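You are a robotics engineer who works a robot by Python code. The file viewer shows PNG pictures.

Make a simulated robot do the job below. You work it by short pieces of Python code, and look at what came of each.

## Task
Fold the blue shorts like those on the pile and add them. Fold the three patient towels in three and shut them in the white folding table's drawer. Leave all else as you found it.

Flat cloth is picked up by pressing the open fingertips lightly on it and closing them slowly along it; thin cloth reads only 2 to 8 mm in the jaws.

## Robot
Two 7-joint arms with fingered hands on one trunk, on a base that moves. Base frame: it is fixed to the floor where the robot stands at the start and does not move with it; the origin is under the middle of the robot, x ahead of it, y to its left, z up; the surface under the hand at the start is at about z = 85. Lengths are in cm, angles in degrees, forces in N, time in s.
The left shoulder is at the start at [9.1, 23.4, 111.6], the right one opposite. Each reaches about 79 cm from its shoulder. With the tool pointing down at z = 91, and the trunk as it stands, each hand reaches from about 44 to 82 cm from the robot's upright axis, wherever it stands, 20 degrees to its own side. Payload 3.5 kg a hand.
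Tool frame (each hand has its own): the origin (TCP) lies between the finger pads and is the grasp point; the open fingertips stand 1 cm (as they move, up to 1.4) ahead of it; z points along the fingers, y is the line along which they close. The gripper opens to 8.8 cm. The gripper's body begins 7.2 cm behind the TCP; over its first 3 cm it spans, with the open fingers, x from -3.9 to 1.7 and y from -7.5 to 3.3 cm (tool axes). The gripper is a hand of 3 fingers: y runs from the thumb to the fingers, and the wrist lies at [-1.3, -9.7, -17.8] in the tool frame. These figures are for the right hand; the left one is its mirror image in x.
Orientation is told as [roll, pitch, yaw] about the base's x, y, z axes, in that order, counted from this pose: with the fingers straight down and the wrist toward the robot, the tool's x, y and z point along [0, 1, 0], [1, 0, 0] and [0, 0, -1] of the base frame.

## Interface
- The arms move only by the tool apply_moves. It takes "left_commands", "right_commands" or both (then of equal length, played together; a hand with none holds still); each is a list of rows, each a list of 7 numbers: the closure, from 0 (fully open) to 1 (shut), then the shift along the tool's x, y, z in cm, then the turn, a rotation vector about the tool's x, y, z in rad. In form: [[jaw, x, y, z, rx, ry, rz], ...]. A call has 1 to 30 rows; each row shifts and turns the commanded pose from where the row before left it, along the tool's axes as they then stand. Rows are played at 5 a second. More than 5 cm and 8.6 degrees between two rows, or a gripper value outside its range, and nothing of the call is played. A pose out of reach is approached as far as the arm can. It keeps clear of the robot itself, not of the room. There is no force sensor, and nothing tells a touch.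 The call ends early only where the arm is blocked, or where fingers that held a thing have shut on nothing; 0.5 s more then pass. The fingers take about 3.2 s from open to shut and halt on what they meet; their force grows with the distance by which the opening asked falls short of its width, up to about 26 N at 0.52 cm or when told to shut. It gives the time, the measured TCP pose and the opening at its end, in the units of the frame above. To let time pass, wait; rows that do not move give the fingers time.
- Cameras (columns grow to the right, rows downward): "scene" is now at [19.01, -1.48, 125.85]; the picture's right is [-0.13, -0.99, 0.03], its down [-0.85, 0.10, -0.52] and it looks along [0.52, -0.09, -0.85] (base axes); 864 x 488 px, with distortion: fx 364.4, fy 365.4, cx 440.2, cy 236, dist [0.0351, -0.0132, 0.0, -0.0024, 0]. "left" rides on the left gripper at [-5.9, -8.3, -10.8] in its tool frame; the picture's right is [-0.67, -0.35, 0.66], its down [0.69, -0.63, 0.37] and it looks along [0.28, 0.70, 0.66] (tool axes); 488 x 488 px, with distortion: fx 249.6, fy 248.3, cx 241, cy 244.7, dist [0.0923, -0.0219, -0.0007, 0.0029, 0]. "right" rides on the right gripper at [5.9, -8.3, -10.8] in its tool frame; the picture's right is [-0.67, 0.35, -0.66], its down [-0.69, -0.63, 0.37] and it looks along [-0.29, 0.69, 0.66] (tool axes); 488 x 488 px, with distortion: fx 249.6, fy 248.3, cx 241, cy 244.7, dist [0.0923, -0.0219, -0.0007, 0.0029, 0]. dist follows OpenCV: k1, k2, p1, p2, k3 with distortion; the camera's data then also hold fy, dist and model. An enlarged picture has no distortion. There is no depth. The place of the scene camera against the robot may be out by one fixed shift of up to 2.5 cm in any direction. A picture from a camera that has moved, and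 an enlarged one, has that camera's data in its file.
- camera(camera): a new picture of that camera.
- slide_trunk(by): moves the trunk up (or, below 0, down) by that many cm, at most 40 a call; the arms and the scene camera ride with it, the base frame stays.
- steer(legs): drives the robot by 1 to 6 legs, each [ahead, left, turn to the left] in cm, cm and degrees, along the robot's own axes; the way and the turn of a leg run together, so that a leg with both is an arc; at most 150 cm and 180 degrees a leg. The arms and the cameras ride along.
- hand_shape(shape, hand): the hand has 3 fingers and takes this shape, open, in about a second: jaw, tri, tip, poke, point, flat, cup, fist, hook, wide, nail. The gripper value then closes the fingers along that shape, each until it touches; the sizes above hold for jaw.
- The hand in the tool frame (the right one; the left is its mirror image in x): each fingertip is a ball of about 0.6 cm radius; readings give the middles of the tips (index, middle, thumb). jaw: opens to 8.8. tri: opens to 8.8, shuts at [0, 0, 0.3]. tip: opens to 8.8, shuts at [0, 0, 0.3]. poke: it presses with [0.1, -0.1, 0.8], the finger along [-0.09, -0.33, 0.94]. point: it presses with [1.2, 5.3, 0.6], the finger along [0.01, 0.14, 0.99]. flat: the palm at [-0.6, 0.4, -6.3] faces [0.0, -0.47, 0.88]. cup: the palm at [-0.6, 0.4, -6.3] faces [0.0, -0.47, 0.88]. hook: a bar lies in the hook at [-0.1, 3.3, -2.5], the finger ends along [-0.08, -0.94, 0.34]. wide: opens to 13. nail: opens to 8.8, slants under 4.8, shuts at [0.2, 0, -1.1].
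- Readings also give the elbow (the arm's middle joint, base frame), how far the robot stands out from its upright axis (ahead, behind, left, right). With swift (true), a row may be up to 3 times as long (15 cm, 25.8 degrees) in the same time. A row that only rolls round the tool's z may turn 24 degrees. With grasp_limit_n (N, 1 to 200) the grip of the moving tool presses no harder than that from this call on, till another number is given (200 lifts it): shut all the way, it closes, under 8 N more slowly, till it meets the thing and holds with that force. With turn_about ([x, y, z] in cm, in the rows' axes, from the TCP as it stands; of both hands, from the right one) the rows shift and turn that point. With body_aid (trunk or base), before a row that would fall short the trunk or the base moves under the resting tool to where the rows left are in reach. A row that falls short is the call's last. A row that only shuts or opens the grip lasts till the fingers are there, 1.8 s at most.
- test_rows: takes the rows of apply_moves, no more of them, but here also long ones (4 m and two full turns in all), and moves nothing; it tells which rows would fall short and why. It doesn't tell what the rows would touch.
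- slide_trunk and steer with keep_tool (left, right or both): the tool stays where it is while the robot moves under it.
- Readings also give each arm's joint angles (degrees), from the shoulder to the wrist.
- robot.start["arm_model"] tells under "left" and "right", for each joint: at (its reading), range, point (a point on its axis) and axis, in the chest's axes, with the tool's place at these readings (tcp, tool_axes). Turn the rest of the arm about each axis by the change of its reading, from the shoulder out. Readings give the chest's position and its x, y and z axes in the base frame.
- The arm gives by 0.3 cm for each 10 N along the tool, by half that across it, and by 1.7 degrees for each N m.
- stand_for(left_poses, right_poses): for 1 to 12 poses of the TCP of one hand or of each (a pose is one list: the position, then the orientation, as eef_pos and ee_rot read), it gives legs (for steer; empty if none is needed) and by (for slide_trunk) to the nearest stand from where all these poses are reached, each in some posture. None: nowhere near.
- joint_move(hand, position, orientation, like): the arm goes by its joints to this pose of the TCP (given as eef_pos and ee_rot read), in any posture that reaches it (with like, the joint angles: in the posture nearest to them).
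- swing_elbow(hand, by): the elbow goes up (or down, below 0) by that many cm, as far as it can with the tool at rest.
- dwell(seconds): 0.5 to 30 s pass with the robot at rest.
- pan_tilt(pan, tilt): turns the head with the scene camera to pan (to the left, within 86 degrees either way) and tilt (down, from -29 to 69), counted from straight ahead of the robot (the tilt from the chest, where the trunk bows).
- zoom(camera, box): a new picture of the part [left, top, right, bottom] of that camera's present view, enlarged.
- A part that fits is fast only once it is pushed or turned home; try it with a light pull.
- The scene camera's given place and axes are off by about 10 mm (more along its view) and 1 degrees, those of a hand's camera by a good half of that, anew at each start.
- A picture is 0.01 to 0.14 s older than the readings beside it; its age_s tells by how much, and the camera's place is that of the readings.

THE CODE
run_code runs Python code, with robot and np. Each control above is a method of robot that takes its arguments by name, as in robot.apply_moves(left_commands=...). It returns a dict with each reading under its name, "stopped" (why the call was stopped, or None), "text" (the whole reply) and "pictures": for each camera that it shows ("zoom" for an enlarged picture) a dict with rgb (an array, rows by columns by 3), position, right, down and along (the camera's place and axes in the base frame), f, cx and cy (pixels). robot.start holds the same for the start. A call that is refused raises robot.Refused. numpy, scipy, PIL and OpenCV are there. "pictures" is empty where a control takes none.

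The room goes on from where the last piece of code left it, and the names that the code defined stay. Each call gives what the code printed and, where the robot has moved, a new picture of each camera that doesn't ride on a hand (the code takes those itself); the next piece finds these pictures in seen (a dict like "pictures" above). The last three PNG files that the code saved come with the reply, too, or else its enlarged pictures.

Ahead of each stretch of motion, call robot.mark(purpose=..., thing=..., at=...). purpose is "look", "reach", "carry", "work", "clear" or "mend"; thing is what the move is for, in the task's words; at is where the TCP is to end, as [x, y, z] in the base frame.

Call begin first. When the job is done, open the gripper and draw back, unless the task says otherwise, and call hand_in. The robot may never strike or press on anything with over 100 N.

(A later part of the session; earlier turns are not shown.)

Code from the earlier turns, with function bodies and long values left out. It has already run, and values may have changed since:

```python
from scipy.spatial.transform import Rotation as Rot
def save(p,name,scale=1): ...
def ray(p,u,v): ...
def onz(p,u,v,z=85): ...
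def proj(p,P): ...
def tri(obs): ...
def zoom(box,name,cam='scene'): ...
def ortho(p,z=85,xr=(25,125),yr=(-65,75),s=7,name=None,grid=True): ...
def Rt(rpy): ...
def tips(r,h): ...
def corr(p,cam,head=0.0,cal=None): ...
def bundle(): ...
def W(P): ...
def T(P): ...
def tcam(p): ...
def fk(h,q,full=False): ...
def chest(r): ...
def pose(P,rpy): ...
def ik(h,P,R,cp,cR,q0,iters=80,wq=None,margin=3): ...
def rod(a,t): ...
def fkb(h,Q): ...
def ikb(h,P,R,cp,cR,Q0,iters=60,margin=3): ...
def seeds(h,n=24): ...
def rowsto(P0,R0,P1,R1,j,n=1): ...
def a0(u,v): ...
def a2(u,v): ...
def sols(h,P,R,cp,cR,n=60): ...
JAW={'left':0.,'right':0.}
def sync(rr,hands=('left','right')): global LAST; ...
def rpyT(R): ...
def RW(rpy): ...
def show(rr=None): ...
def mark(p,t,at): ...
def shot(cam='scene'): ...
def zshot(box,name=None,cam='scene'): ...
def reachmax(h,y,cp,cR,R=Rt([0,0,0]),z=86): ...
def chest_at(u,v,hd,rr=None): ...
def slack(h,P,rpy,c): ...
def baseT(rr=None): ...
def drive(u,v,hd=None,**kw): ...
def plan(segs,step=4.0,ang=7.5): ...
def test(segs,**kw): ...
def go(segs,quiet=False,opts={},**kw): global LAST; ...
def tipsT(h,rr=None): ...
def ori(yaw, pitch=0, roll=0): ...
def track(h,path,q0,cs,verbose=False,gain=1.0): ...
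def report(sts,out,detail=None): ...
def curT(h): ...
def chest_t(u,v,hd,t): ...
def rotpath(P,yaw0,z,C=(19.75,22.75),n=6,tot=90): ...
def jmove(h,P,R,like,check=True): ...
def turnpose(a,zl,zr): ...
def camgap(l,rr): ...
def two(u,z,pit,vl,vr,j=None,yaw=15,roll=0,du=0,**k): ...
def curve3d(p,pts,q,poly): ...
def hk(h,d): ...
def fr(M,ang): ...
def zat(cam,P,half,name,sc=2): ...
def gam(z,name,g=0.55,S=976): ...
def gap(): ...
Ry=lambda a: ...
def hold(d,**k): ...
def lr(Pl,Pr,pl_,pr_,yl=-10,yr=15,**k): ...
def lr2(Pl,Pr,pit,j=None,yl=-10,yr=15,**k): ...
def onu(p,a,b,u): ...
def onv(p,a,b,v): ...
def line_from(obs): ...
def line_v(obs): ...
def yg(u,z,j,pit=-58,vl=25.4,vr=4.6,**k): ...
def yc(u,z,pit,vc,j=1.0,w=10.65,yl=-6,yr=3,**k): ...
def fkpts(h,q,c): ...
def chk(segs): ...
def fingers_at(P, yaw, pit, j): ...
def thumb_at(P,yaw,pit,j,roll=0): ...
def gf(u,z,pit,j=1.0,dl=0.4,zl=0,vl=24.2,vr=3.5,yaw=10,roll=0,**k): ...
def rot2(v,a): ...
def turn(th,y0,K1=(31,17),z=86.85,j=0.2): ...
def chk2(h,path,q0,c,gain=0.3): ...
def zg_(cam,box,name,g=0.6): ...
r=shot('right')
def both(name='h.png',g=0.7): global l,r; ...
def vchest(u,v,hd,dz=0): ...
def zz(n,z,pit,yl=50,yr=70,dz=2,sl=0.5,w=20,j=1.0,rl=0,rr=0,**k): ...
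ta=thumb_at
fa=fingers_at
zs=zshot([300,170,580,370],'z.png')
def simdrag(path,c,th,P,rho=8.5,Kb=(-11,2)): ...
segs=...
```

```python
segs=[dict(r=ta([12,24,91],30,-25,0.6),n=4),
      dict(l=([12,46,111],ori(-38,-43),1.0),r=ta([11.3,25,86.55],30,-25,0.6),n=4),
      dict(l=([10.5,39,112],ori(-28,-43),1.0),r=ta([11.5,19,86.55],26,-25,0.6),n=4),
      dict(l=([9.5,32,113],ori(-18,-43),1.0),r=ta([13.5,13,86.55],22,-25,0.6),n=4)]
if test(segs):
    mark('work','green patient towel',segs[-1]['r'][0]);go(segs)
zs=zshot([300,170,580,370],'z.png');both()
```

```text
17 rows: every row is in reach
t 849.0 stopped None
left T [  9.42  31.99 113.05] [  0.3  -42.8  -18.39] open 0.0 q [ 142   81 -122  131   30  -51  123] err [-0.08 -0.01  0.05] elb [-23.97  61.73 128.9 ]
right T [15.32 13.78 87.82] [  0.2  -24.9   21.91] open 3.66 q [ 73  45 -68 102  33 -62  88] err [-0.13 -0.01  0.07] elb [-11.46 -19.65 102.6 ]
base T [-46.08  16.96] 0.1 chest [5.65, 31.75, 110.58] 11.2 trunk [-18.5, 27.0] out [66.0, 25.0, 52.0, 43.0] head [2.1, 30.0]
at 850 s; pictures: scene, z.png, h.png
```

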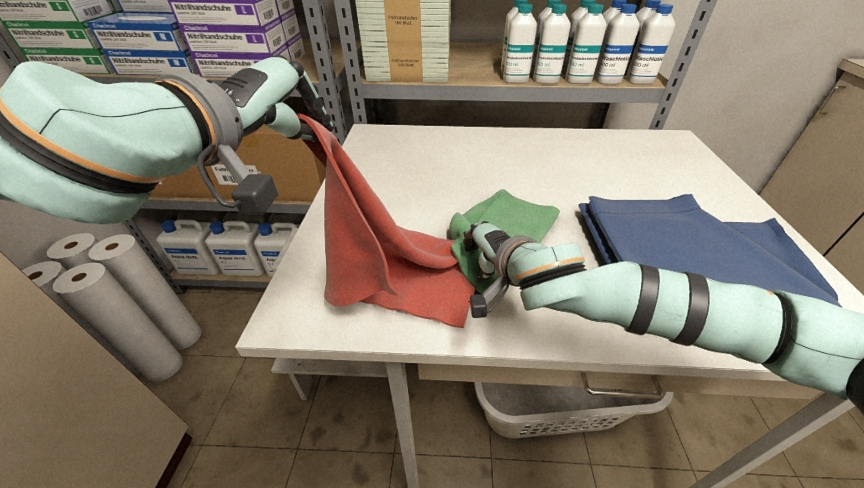

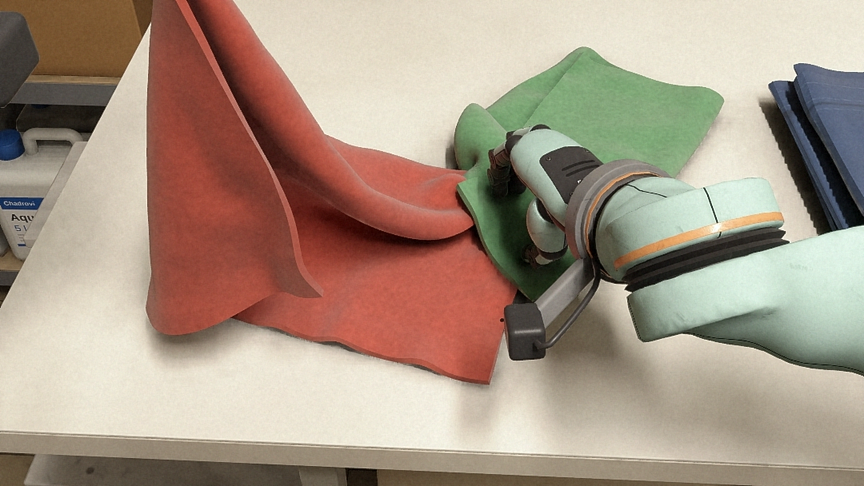

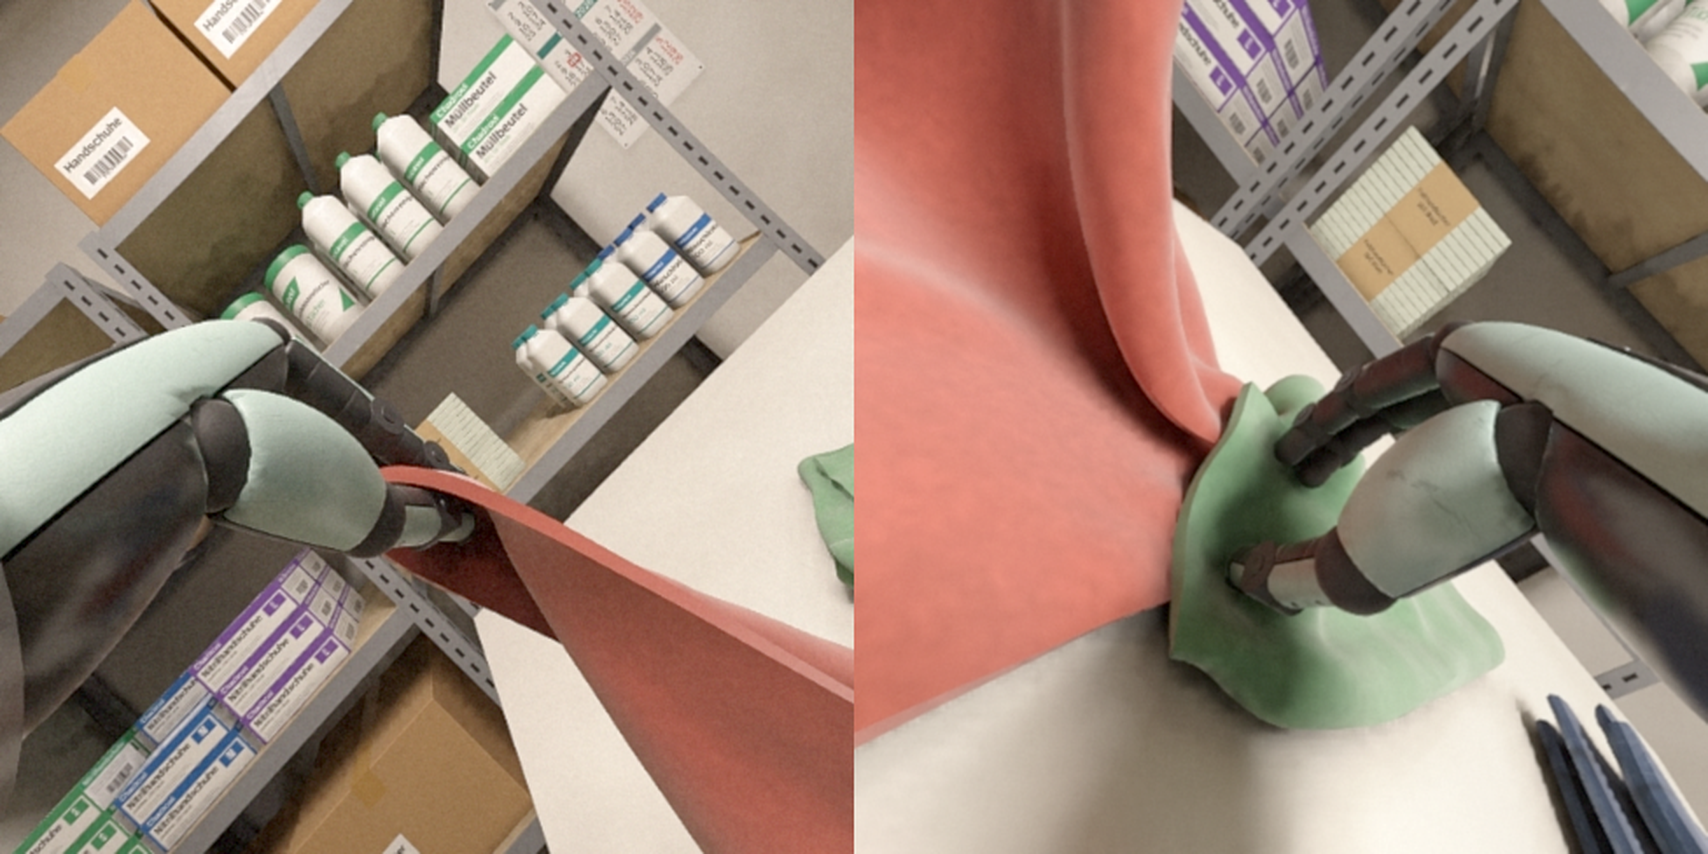

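```python
segs=[dict(r=ta([17.5,10,86.55],20,-25,0.6),n=4),
      dict(r=ta([16,10,91],22,-20,0.62),n=2),
      dict(r=fa([8,18,91.5],32,4,0.7),n=5)]
if test(segs):
    mark('work','green patient towel',segs[0]['r'][0]);go(segs,quiet=True)
rr=robot.swing_elbow(hand='left',by=-20);sync(rr);JAW['left']=1.0;show()
zs=zshot([300,170,580,370],'z.png');both()
```

```text
11 rows: every row is in reach
t 857.5 stopped None
left T [  9.41  32.1  113.03] [  0.   -42.8  -18.09] open 0.0 q [ 70  70 -32 130  55 -75  83] err [0. 0. 0.] elb [-18.59  64.3  109.7 ]
right T [ 6.31 17.   92.02] [ 0.4   3.9  31.81] open 2.7 q [ 96  45 -77 104  86 -75  76] err [0. 0. 0.] elb [ -8.64 -16.18 113.  ]
base T [-46.08  16.96] 0.1 chest [5.72, 31.76, 110.54] 11.3 trunk [-18.5, 27.0] out [58.0, 25.0, 54.0, 39.0] head [2.1, 30.0]
at 858 s; pictures: scene, z.png, h.png
```

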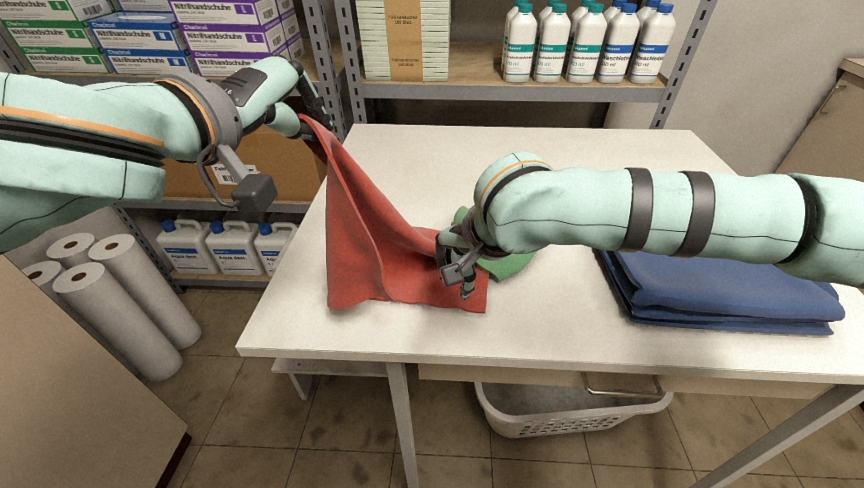

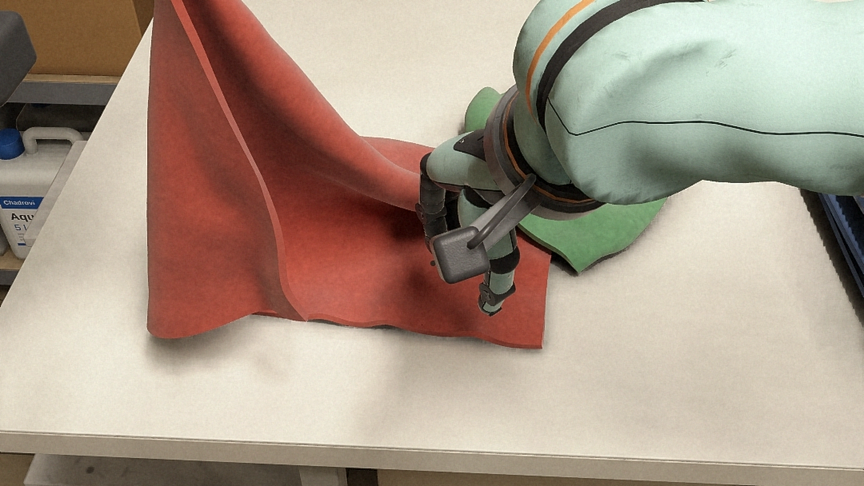

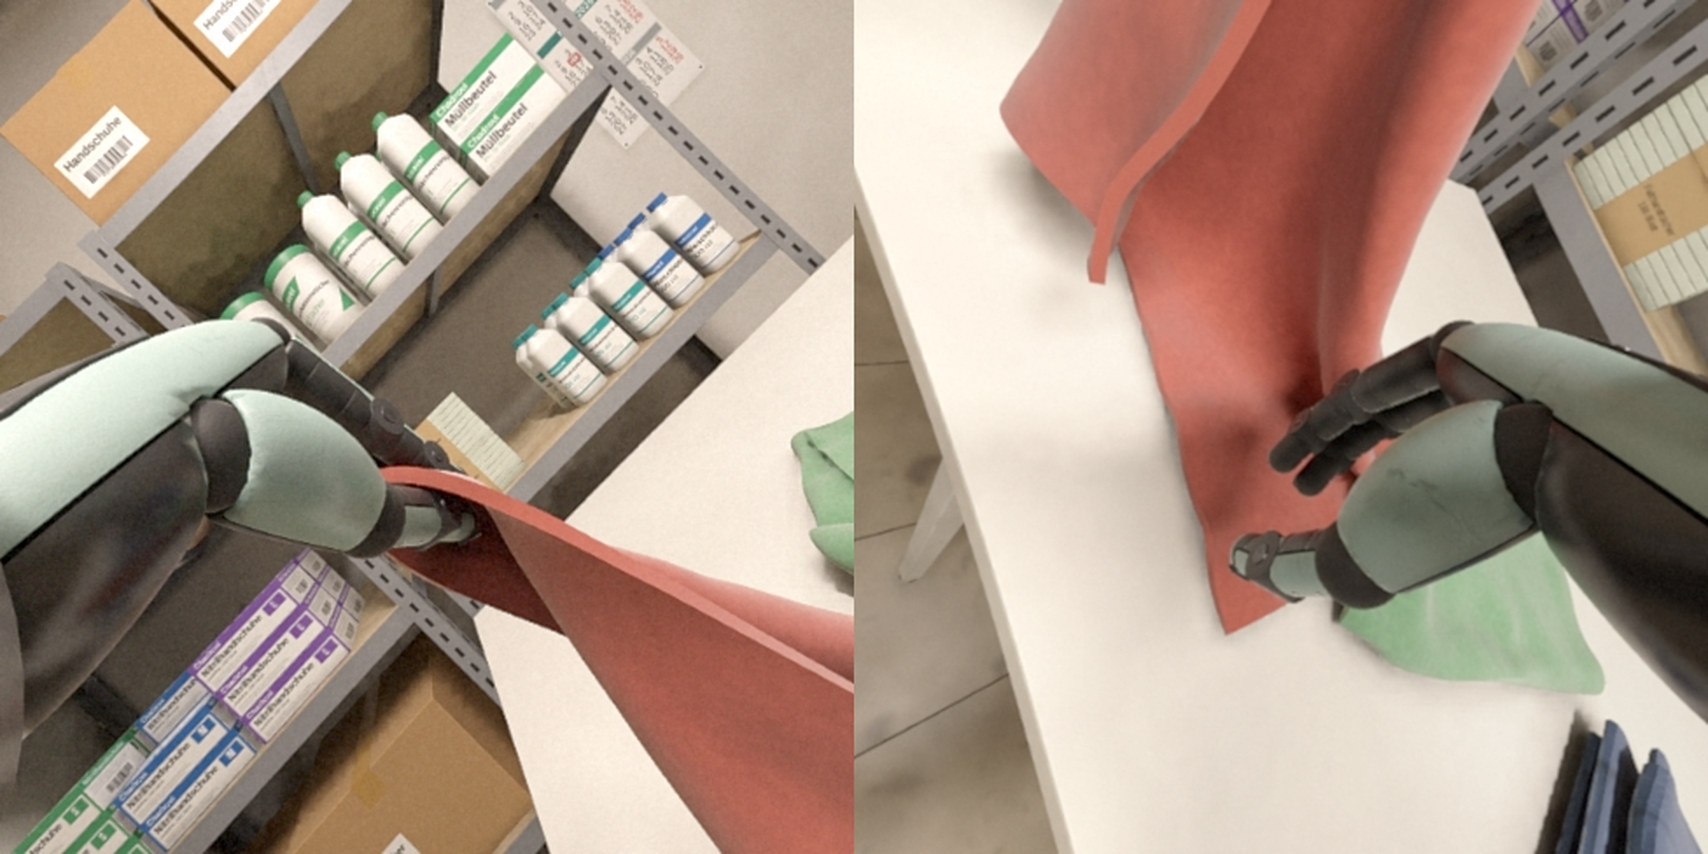

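```python
s=1.75
print('C3',onz(zs,542,348,85.3),onz(r,(1228-854)/s,633/s,85.3))
print('hem',onz(zs,551,252,85.4),'green corner',onz(zs,578,272,85.8),onz(r,(1335-854)/s,615/s,85.8))
print('green right side',[np.round(onz(r,(a-854)/s,b/s,85.7),1) for a,b in[(1400,665),(1470,688),(1600,692)]])
print('bump',onz(zs,485,88,89),onz(zs,462,130,87))
print('C2',tri([(zs,303,320),(r,(1098-854)/s,282/s)]))
ortho(r,86,(0,45),(-10,45),18,'o.png')
```

```text
C3 [ 6.58 12.63 85.3 ] [ 6.84 12.52 85.3 ]
hem [14.47 11.67 85.4 ] green corner [12.4  10.06 85.8 ] [12.56 10.41 85.8 ]
green right side [array([15.7,  6.1, 85.7]), array([20.7,  2. , 85.7]), array([36.6, -7.4, 85.7])]
bump [27.87 16.29 89.  ] [25.19 17.95 87.  ]
C2 (array([ 4.25, 26.45, 89.96]), [np.float64(0.11616617282013038), np.float64(0.116166172820124)])
at 858 s; pictures: o.png
```

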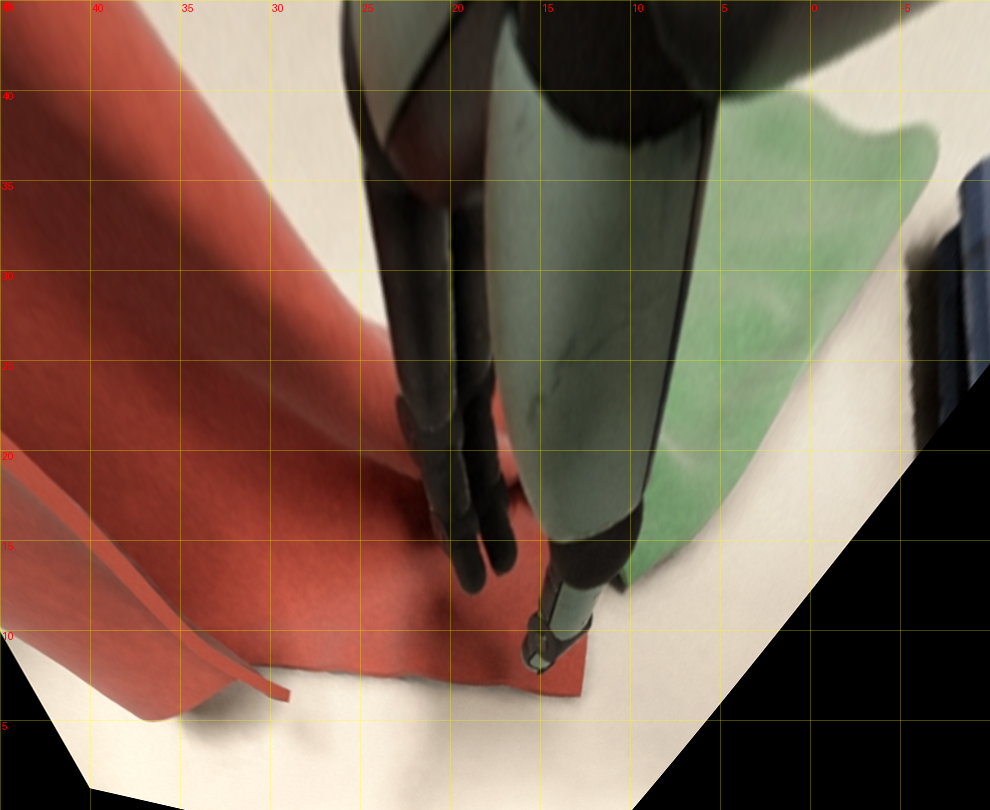

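```python
simdrag([(33,7),(33.5,12)],(28,7.5),-35,(31.5,1.5))
segs=[dict(r=([20,6,96],ori(20,-20),0.6),n=5),
      dict(r=ta([31.5,1.8,90.5],15,-34,0.6),n=4),
      dict(r=ta([31.5,1.8,86.6],15,-34,0.6),n=3),
      dict(r=ta([33,7,86.6],15,-35,0.6),n=4),
      dict(r=ta([33.3,12,86.6],15,-36,0.6),n=4),
      dict(r=ta([31.5,11,91.5],15,-32,0.6),n=2),
      dict(r=([13,7,95],ori(25,-15),0.68),n=6)]
for s in segs:
    P,R,j=s['r'];print('cam',np.round(P+R@[5.9,-8.3,-10.8],1))
chk(segs);test(segs)
```

```text
K0 [20.1 15.4]
[33.  7.] axis -20 centre [28.1 11.9] K [18.4 17.6] corners [[43, 13], [38, 1], [13, 10], [18, 23]]
[33.5 12. ] axis -6 centre [27.5 15.6] K [16.8 18.7] corners [[42, 20], [40, 7], [13, 10], [15, 24]]
cam [  7.2   7.6 103.3]
cam [19.3  4.6 96.3]
cam [19.3  4.6 92.4]
cam [20.7  9.8 92.2]
cam [20.9 14.8 92. ]
cam [19.5 13.9 97.7]
cam [  0.7   7.8 103.3]
r [ 6.3 17.  92. ] e0.0 m40 elb [ -9. -16. 113.] wr [ -0.  11. 110.]
r [20  6 96] e0.0 m40 elb [-12. -23. 110.] wr [  6.  -0. 109.]
r [33.3  2.3 92. ] e0.0 m54 elb [ -9. -16. 105.] wr [ 16.  -4. 101.]
r [33.3  2.3 88.1] e0.0 m49 elb [-10. -15. 103.] wr [16. -4. 97.]
r [34.8  7.5 88.2] e0.0 m38 elb [ -8.  -9. 102.] wr [18.  2. 97.]
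r [35.1 12.5 88.2] e0.0 m27 elb [ -8.  -4. 102.] wr [18.  7. 97.]
r [33.4 11.5 93. ] e0.0 m36 elb [ -8.  -9. 105.] wr [ 17.   6. 103.]
r [13  7 95] e0.0 m34 elb [-14. -25. 108.] wr [  1.  -0. 110.]
28 rows: every row is in reach
at 862 s; pictures: scene
```

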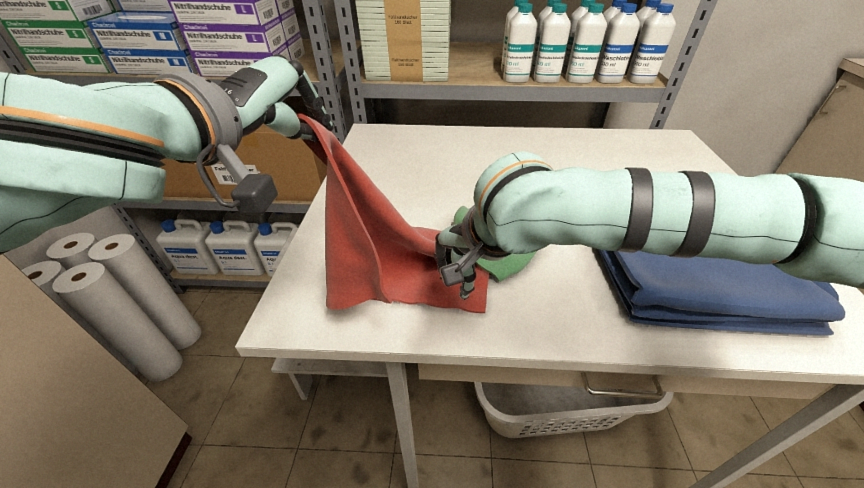

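```python
segs=[dict(r=([20,6,96],ori(24,-20),0.6),n=5),
      dict(r=ta([31.5,1.8,90.5],20,-30,0.6),n=4),
      dict(r=ta([31.5,1.8,86.6],20,-30,0.6),n=3),
      dict(r=ta([33,7,86.6],22,-31,0.6),n=4),
      dict(r=ta([33.0,11.5,86.6],24,-32,0.6),n=4),
      dict(r=ta([31,10,91.5],24,-30,0.6),n=2),
      dict(r=([12,3,95],ori(25,-22),0.68),n=6)]
if test(segs):
    mark('work','green patient towel',segs[4]['r'][0]);go(segs)
zs=zshot([320,150,600,350],'z.png');ortho(zs,86,(0,48),(-10,40),18,'o.png')
```

```text
28 rows: every row is in reach
t 872.2 stopped None
left T [  9.38  31.96 113.07] [  0.1  -42.8  -18.09] open 0.0 q [ 70  70 -33 130  55 -75  83] err [-0.03 -0.14  0.04] elb [-18.56  64.21 109.7 ]
right T [12.09  2.89 95.07] [ -0.3  -22.4   25.41] open 2.88 q [ 75  70 -64 117  52 -53  74] err [ 0.09 -0.11  0.07] elb [-17.37 -29.08 110.  ]
base T [-46.08  16.96] 0.1 chest [5.62, 31.69, 110.5] 11.2 trunk [-18.5, 27.0] out [63.0, 25.0, 54.0, 53.0] head [2.1, 30.0]
at 872 s; pictures: scene, z.png, o.png
```

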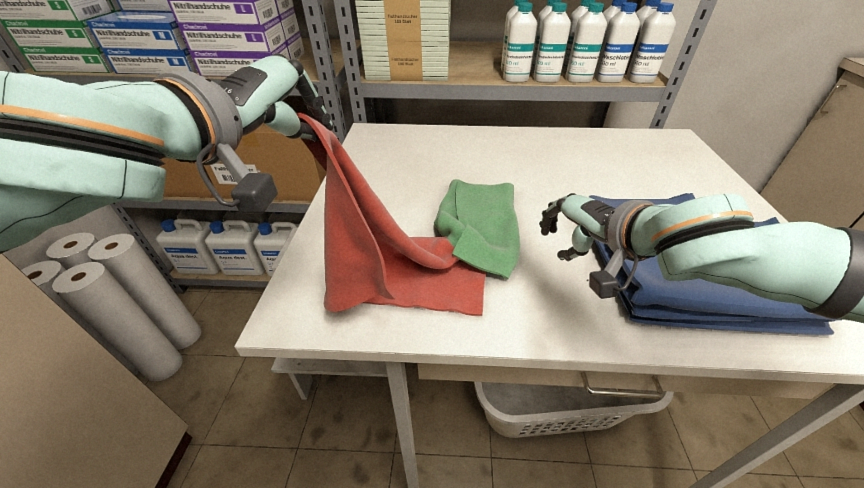

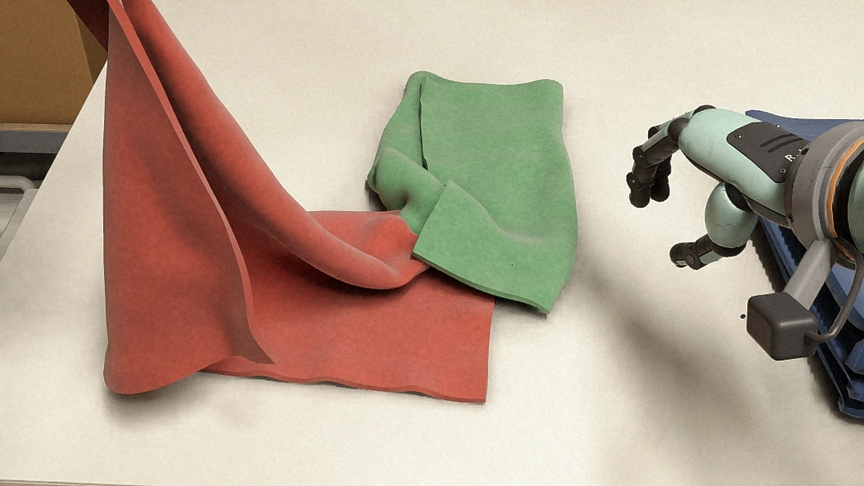

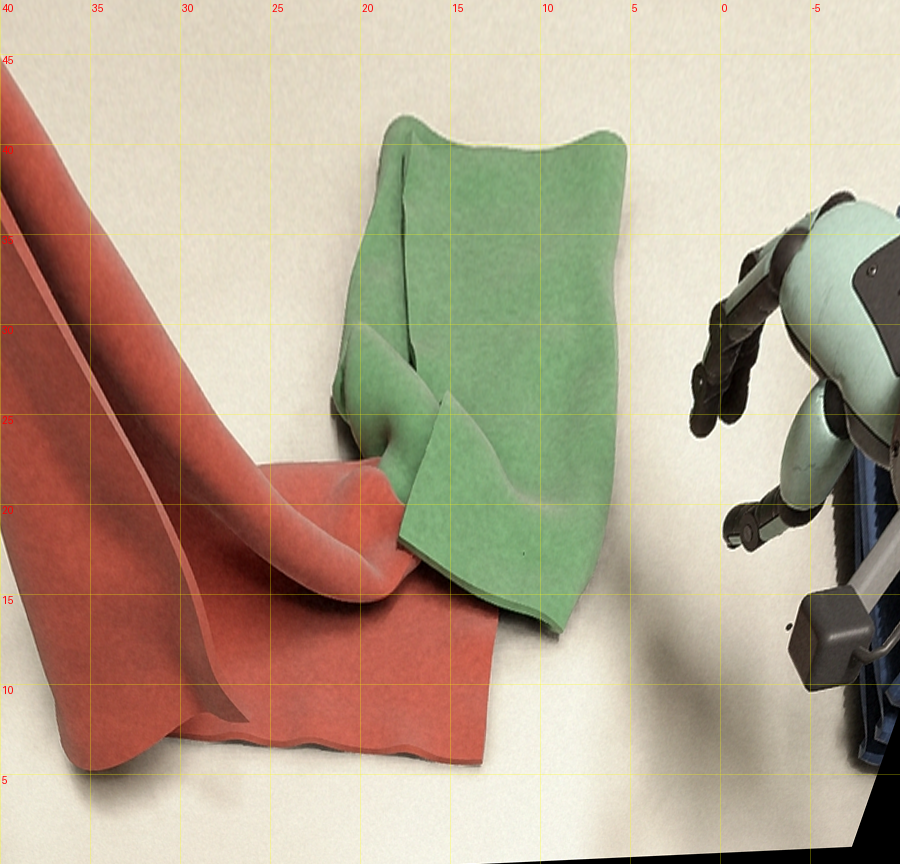

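```python
segs=[dict(r=fa([8.8,15.5,90],30,8,0.7),n=5),
      dict(r=fa([8.8,16.2,85.98],30,10,0.7),n=3),
      dict(l=([7,30,113.5],ori(-14,-43),1.0),r=fa([8.3,10.5,85.98],28,10,0.7),n=4),
      dict(l=([5,27,114],ori(-12,-43),1.0),r=fa([10.3,6.3,85.98],28,10,0.7),n=4),
      dict(l=([4,25,114],ori(-10,-43),1.0),r=fa([13.2,3.6,85.98],28,10,0.7),n=3)]
print([round(camgap(s['l'],s['r']),1) for s in segs if 'l' in s]);chk(segs)
if test(segs):
    mark('work','red patient towel',segs[-1]['r'][0]);go(segs)
zs=zshot([320,150,600,350],'z.png');both()
```

```text
[np.float64(23.4), np.float64(25.5), np.float64(27.3)]
l [  9.4  32.1 113. ] e0.0 m15 elb [-18.  64. 109.] wr [ -8.  39. 119.]
l [  7.   30.  113.5] e0.0 m9 elb [-16.  62. 110.] wr [-11.  36. 120.]
l [  5  27 114] e0.0 m7 elb [-13.  59. 110.] wr [-14.  32. 120.]
l [  4  25 114] e0.0 m6 elb [-12.  56. 111.] wr [-15.  30. 120.]
r [12.  3. 95.] e0.0 m27 elb [-17. -29. 110.] wr [ -2.  -5. 108.]
r [ 7.2 14.6 90.5] e0.0 m28 elb [ -9. -17. 112.] wr [  2.  10. 110.]
r [ 7.2 15.3 86.6] e0.0 m45 elb [ -8. -15. 110.] wr [  2.  11. 106.]
r [ 6.7  9.6 86.6] e0.0 m40 elb [-10. -20. 110.] wr [  2.   5. 106.]
r [ 8.7  5.4 86.6] e0.0 m41 elb [-12. -23. 110.] wr [  4.   1. 106.]
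r [11.6  2.7 86.6] e0.0 m45 elb [-12. -23. 110.] wr [  6.  -1. 106.]
19 rows: every row is in reach
t 880.6 stopped None
left T [  3.94  24.83 114.09] [ -0.3  -43.3   -9.99] open 0.0 q [  85   54  -42  138   65 -119  113] err [-0.06 -0.17  0.09] elb [-11.56  56.3  110.8 ]
right T [11.66  2.64 86.67] [-0.2   9.9  28.11] open 2.6 q [ 85  57 -74  95  92 -69  52] err [ 0.08 -0.09  0.08] elb [-12.15 -23.21 110.2 ]
base T [-46.08  16.96] 0.1 chest [5.67, 31.67, 110.49] 11.3 trunk [-18.5, 27.0] out [64.0, 25.0, 46.0, 47.0] head [2.1, 30.0]
at 881 s; pictures: scene, z.png, h.png
```

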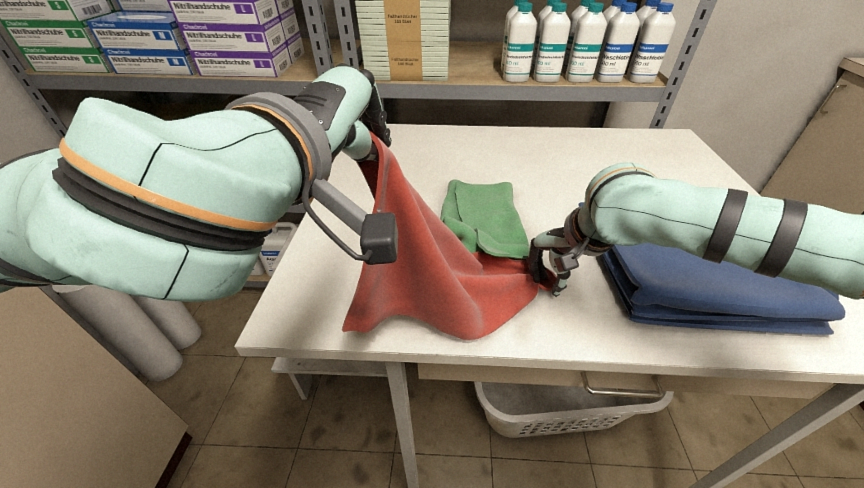

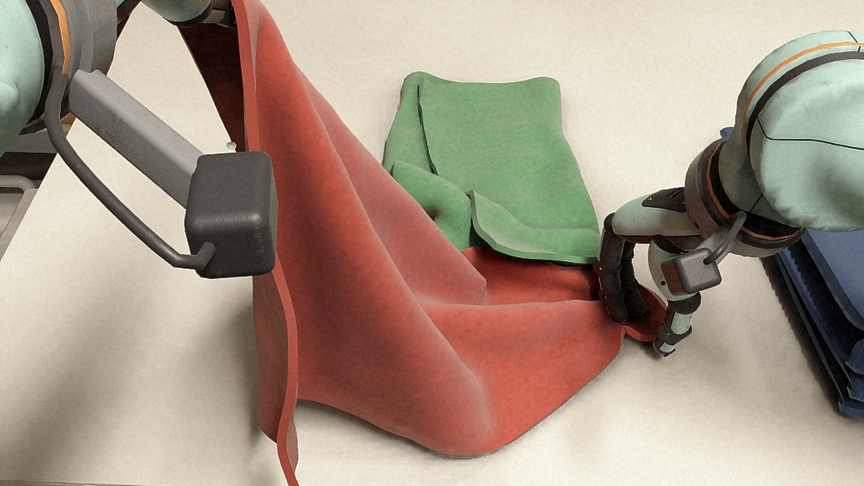

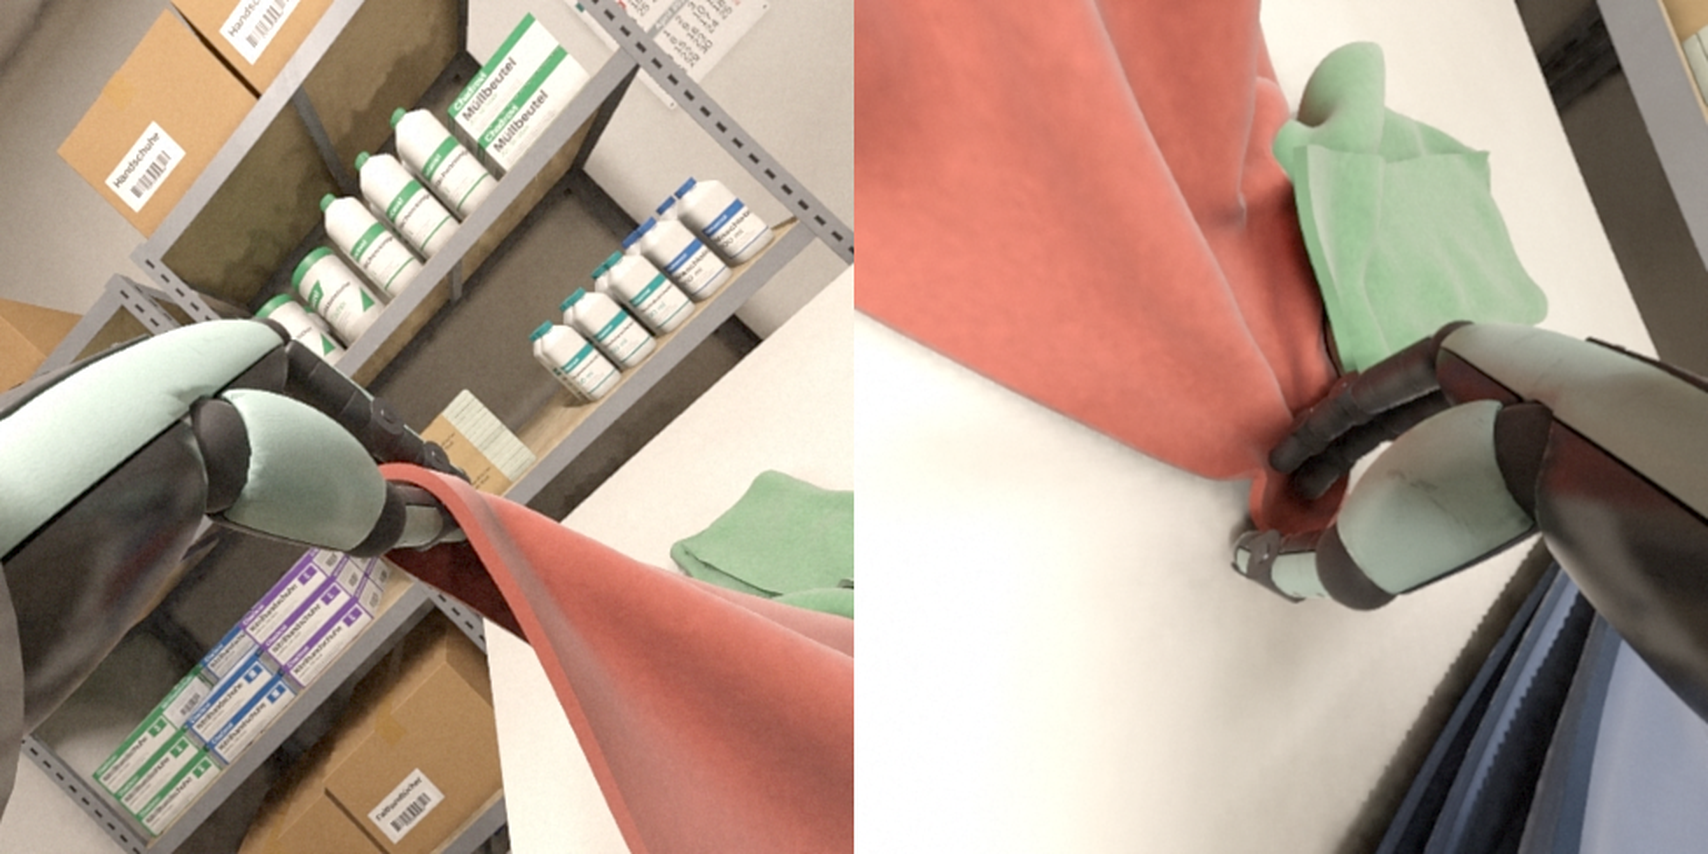

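```python
def hs(beta,tilt=0,lean=0):
    # hand on its side: z at bearing beta (tilt down), y horizontal (thumb on the left of z), x up
    b=np.radians(beta);z_=np.array([np.cos(b),np.sin(b),0]);y_=np.array([np.sin(b),-np.cos(b),0]);x_=np.cross(y_,z_)
    R=np.c_[x_,y_,z_]@Rot.from_euler('y',-tilt,degrees=True).as_matrix()@Rot.from_euler('z',lean,degrees=True).as_matrix()
    return R
print(np.round(hs(60,20),2))
segs=[dict(r=([11.3,2.8,90.5],ori(28,5),0.55),n=2),
      dict(l=([10,22,117],ori(-5,-43),1.0),r=([1,12,97],hs(62,22),0.25),n=10)]
print([round(camgap(s['l'],s['r']),1) for s in segs if 'l' in s]);chk(segs)
P,R,j=segs[-1]['r'];print('cam',np.round(P+R@[5.9,-8.3,-10.8],1))
test(segs)
```

```text
[[ 0.17  0.87  0.47]
 [ 0.3  -0.5   0.81]
 [ 0.94  0.   -0.34]]
[np.float64(15.9)]
l [  4.  25. 114.] e0.0 m6 elb [-12.  56. 111.] wr [-15.  30. 120.]
l [ 10  22 117] e0.0 m12 elb [ -9.  51. 112.] wr [ -9.  25. 123.]
r [11.6  2.7 86.6] e0.0 m50 elb [-12. -23. 110.] wr [  6.  -1. 106.]
r [11.3  2.8 90.5] e0.0 m44 elb [-13. -25. 112.] wr [  5.  -2. 109.]
r [ 1 12 97] e0.0 m3 elb [-21. -25.  93.] wr [-16.   2. 102.]
cam [-10.    9.  106.5]
14 rows: every row is in reach
at 885 s; pictures: scene
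```

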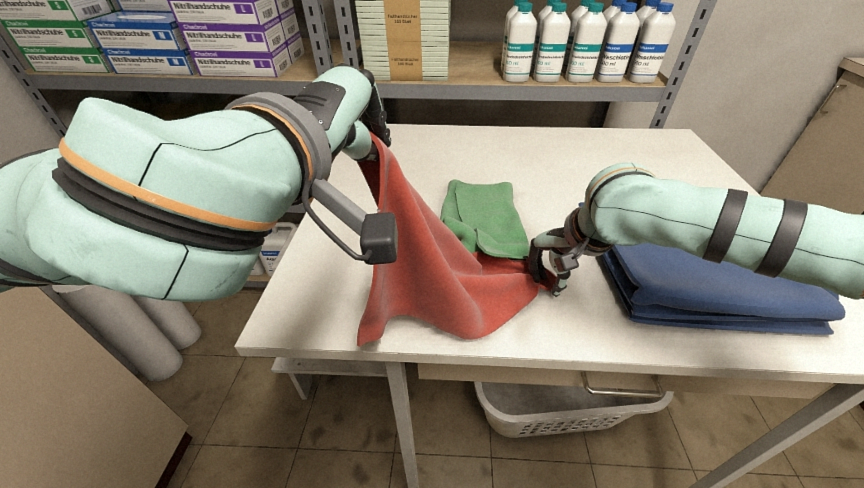

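```python
segs=[dict(r=([11.3,2.8,90.5],ori(28,5),0.55),n=2),
      dict(l=([13,22,117.5],ori(-5,-43),1.0),r=([1.5,14,98],hs(62,22),0.25),n=10)]
if test(segs):
    mark('reach','red patient towel',segs[-1]['r'][0]);go(segs)
z=zat('scene',[8,20,95],90,'z.png',2);both()
```

```text
14 rows: every row is in reach
t 893.0 stopped None
left T [ 12.92  21.95 117.54] [ -0.1  -43.6   -4.99] open 0.0 q [  92   44  -46  114   56 -109  102] err [-0.08 -0.05  0.04] elb [ -9.04  51.11 112.3 ]
right T [ 1.52 13.99 97.91] [ 67.9   -0.2  -27.89] open 6.42 q [ 47  43 -44 140  28 -90 160] err [ 0.02 -0.01 -0.09] elb [-19.2  -22.74  92.7 ]
base T [-46.08  16.96] 0.1 chest [5.67, 31.66, 110.5] 11.3 trunk [-18.5, 27.0] out [61.0, 25.0, 41.0, 47.0] head [2.1, 30.0]
at 893 s; pictures: scene, z.png, h.png
```

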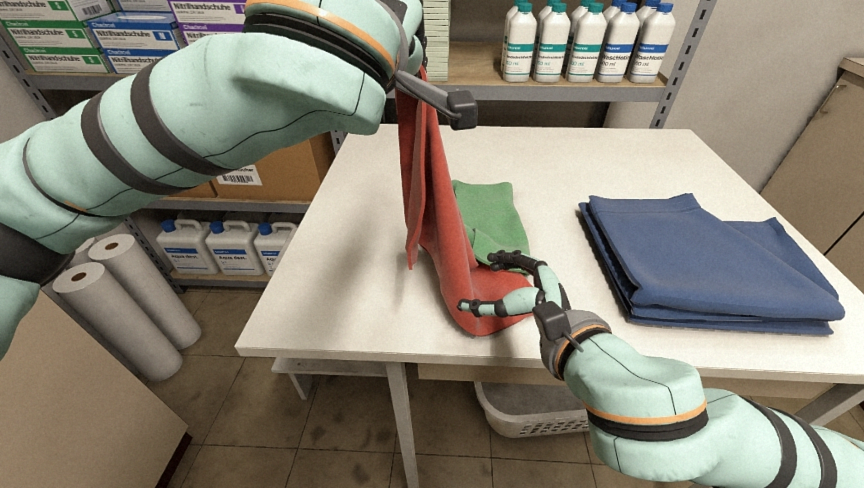

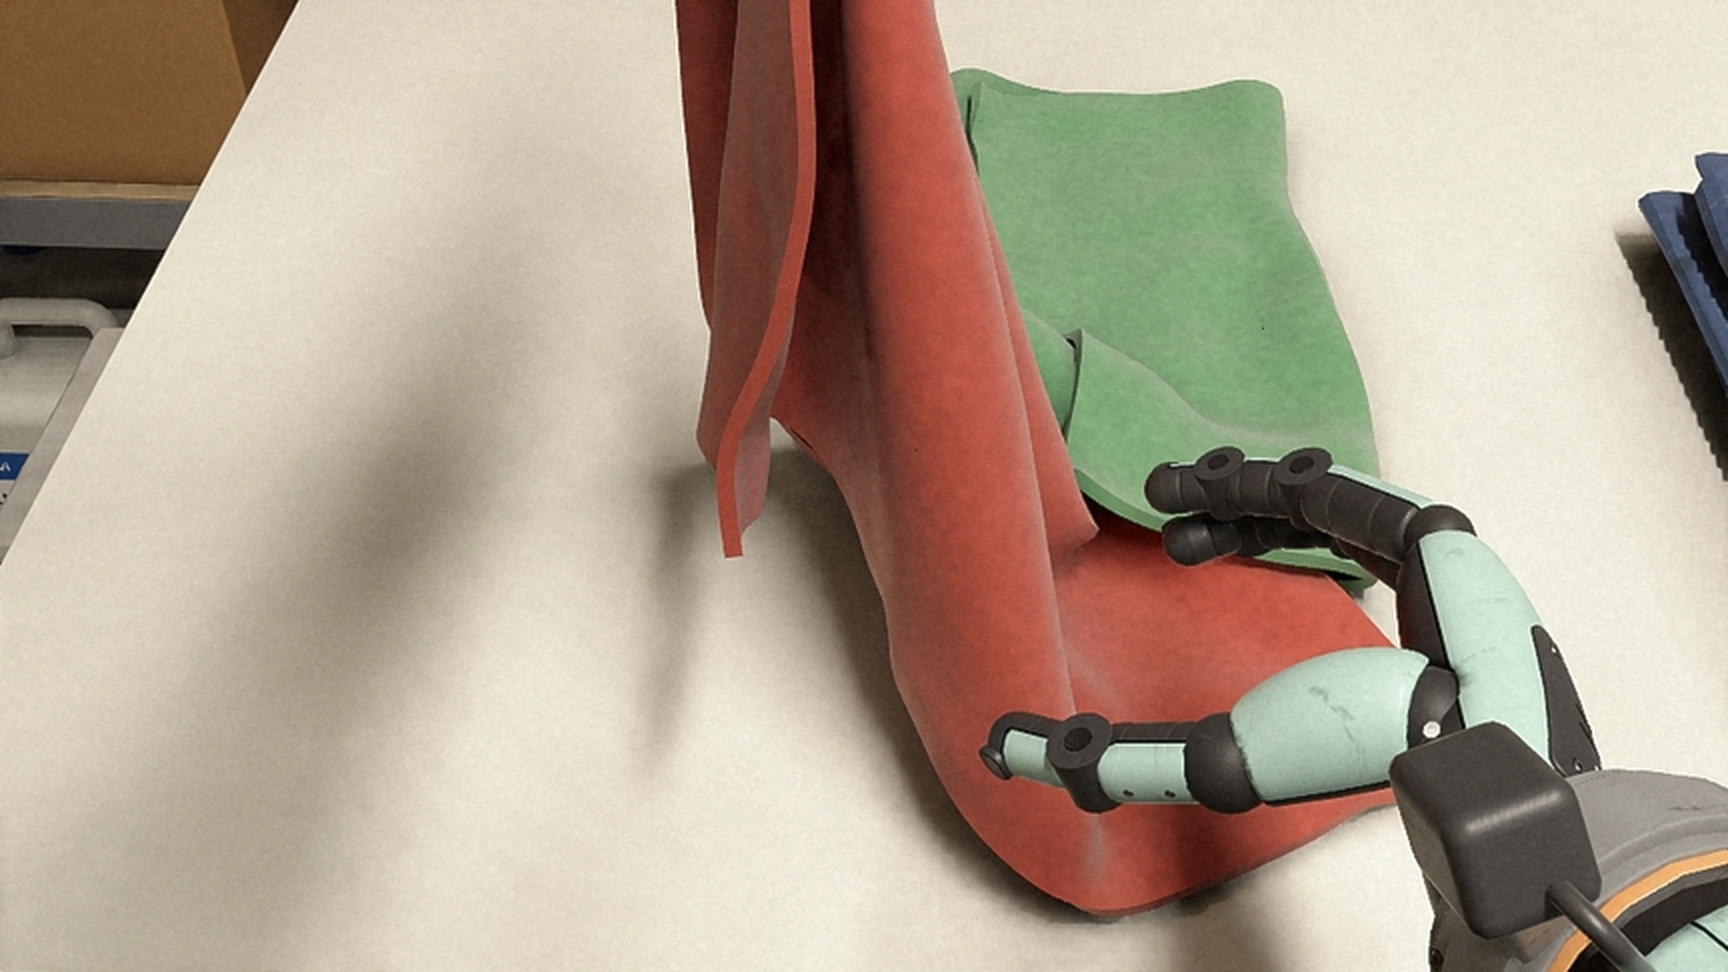

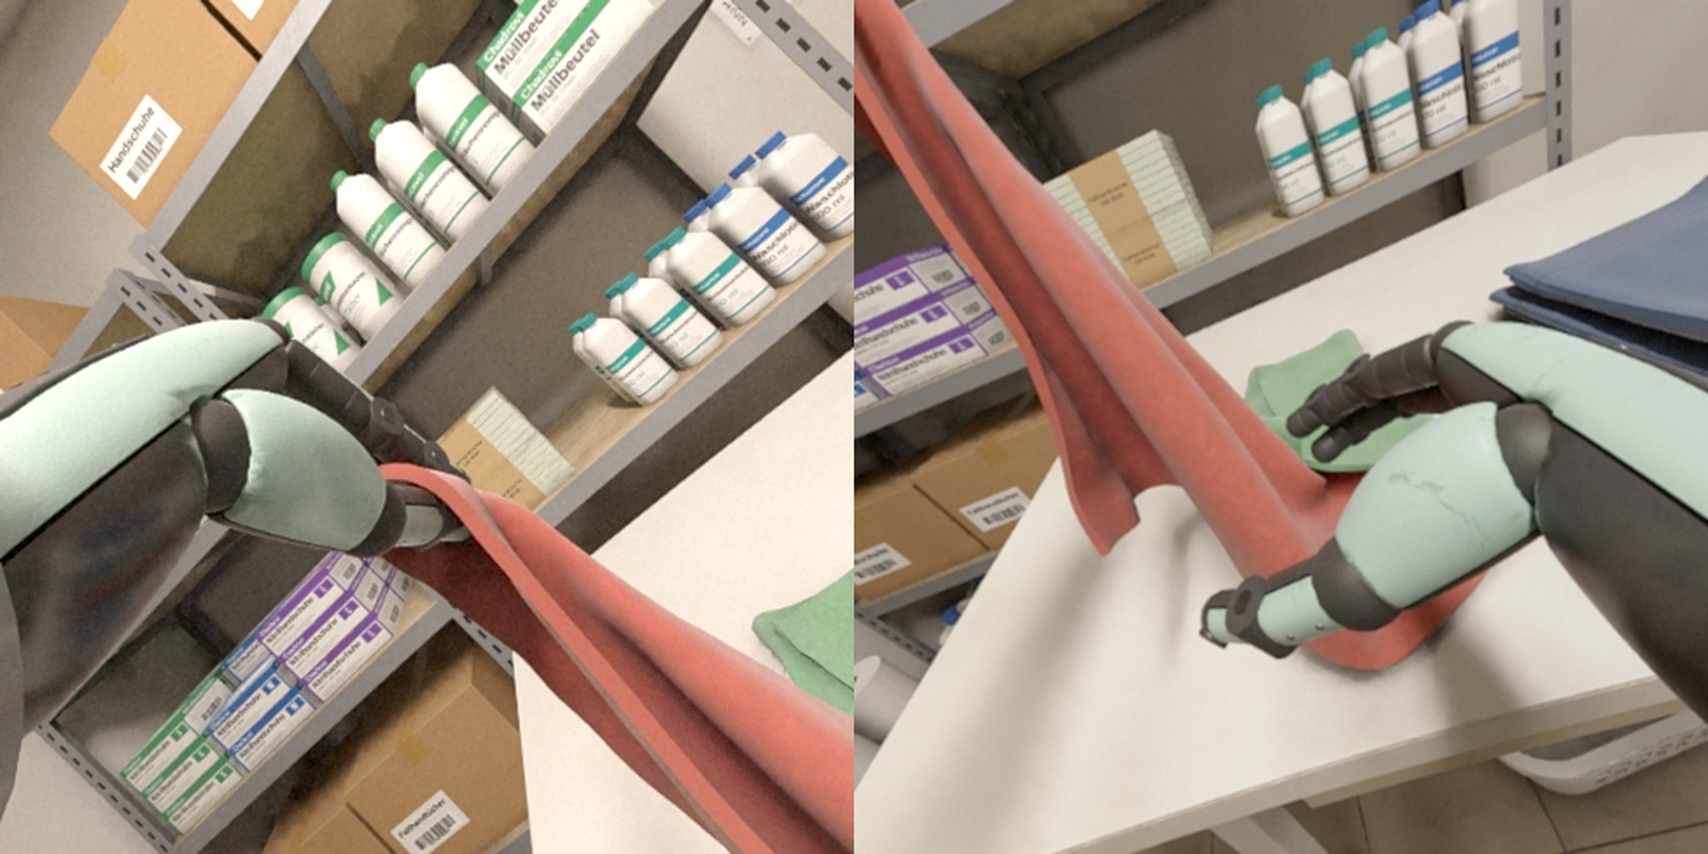

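```python
import time
def redtip(p,box):
    im=p['rgb'].astype(int);m=(im[...,0]>im[...,1]*1.35)&(im[...,0]>70)
    a,b,c,d=box;mm=m[b:d,a:c];ys,xs=np.nonzero(mm);k=ys.max();return xs[ys>=k-1].mean()+a,k+b
for i in range(4):
    p=shot('scene');print(redtip(p,(385,230,419,290)));time.sleep(0.4)
z=zat('scene',[8,22,97],50,'z.png',2)
zr=zg_('right',[60,160,240,340],'zr.png',0.9)
```

```text
(np.float64(410.0), np.int64(269))
(np.float64(410.0), np.int64(269))
(np.float64(410.0), np.int64(269))
(np.float64(410.0), np.int64(269))
at 893 s; pictures: z.png, zr.png
```

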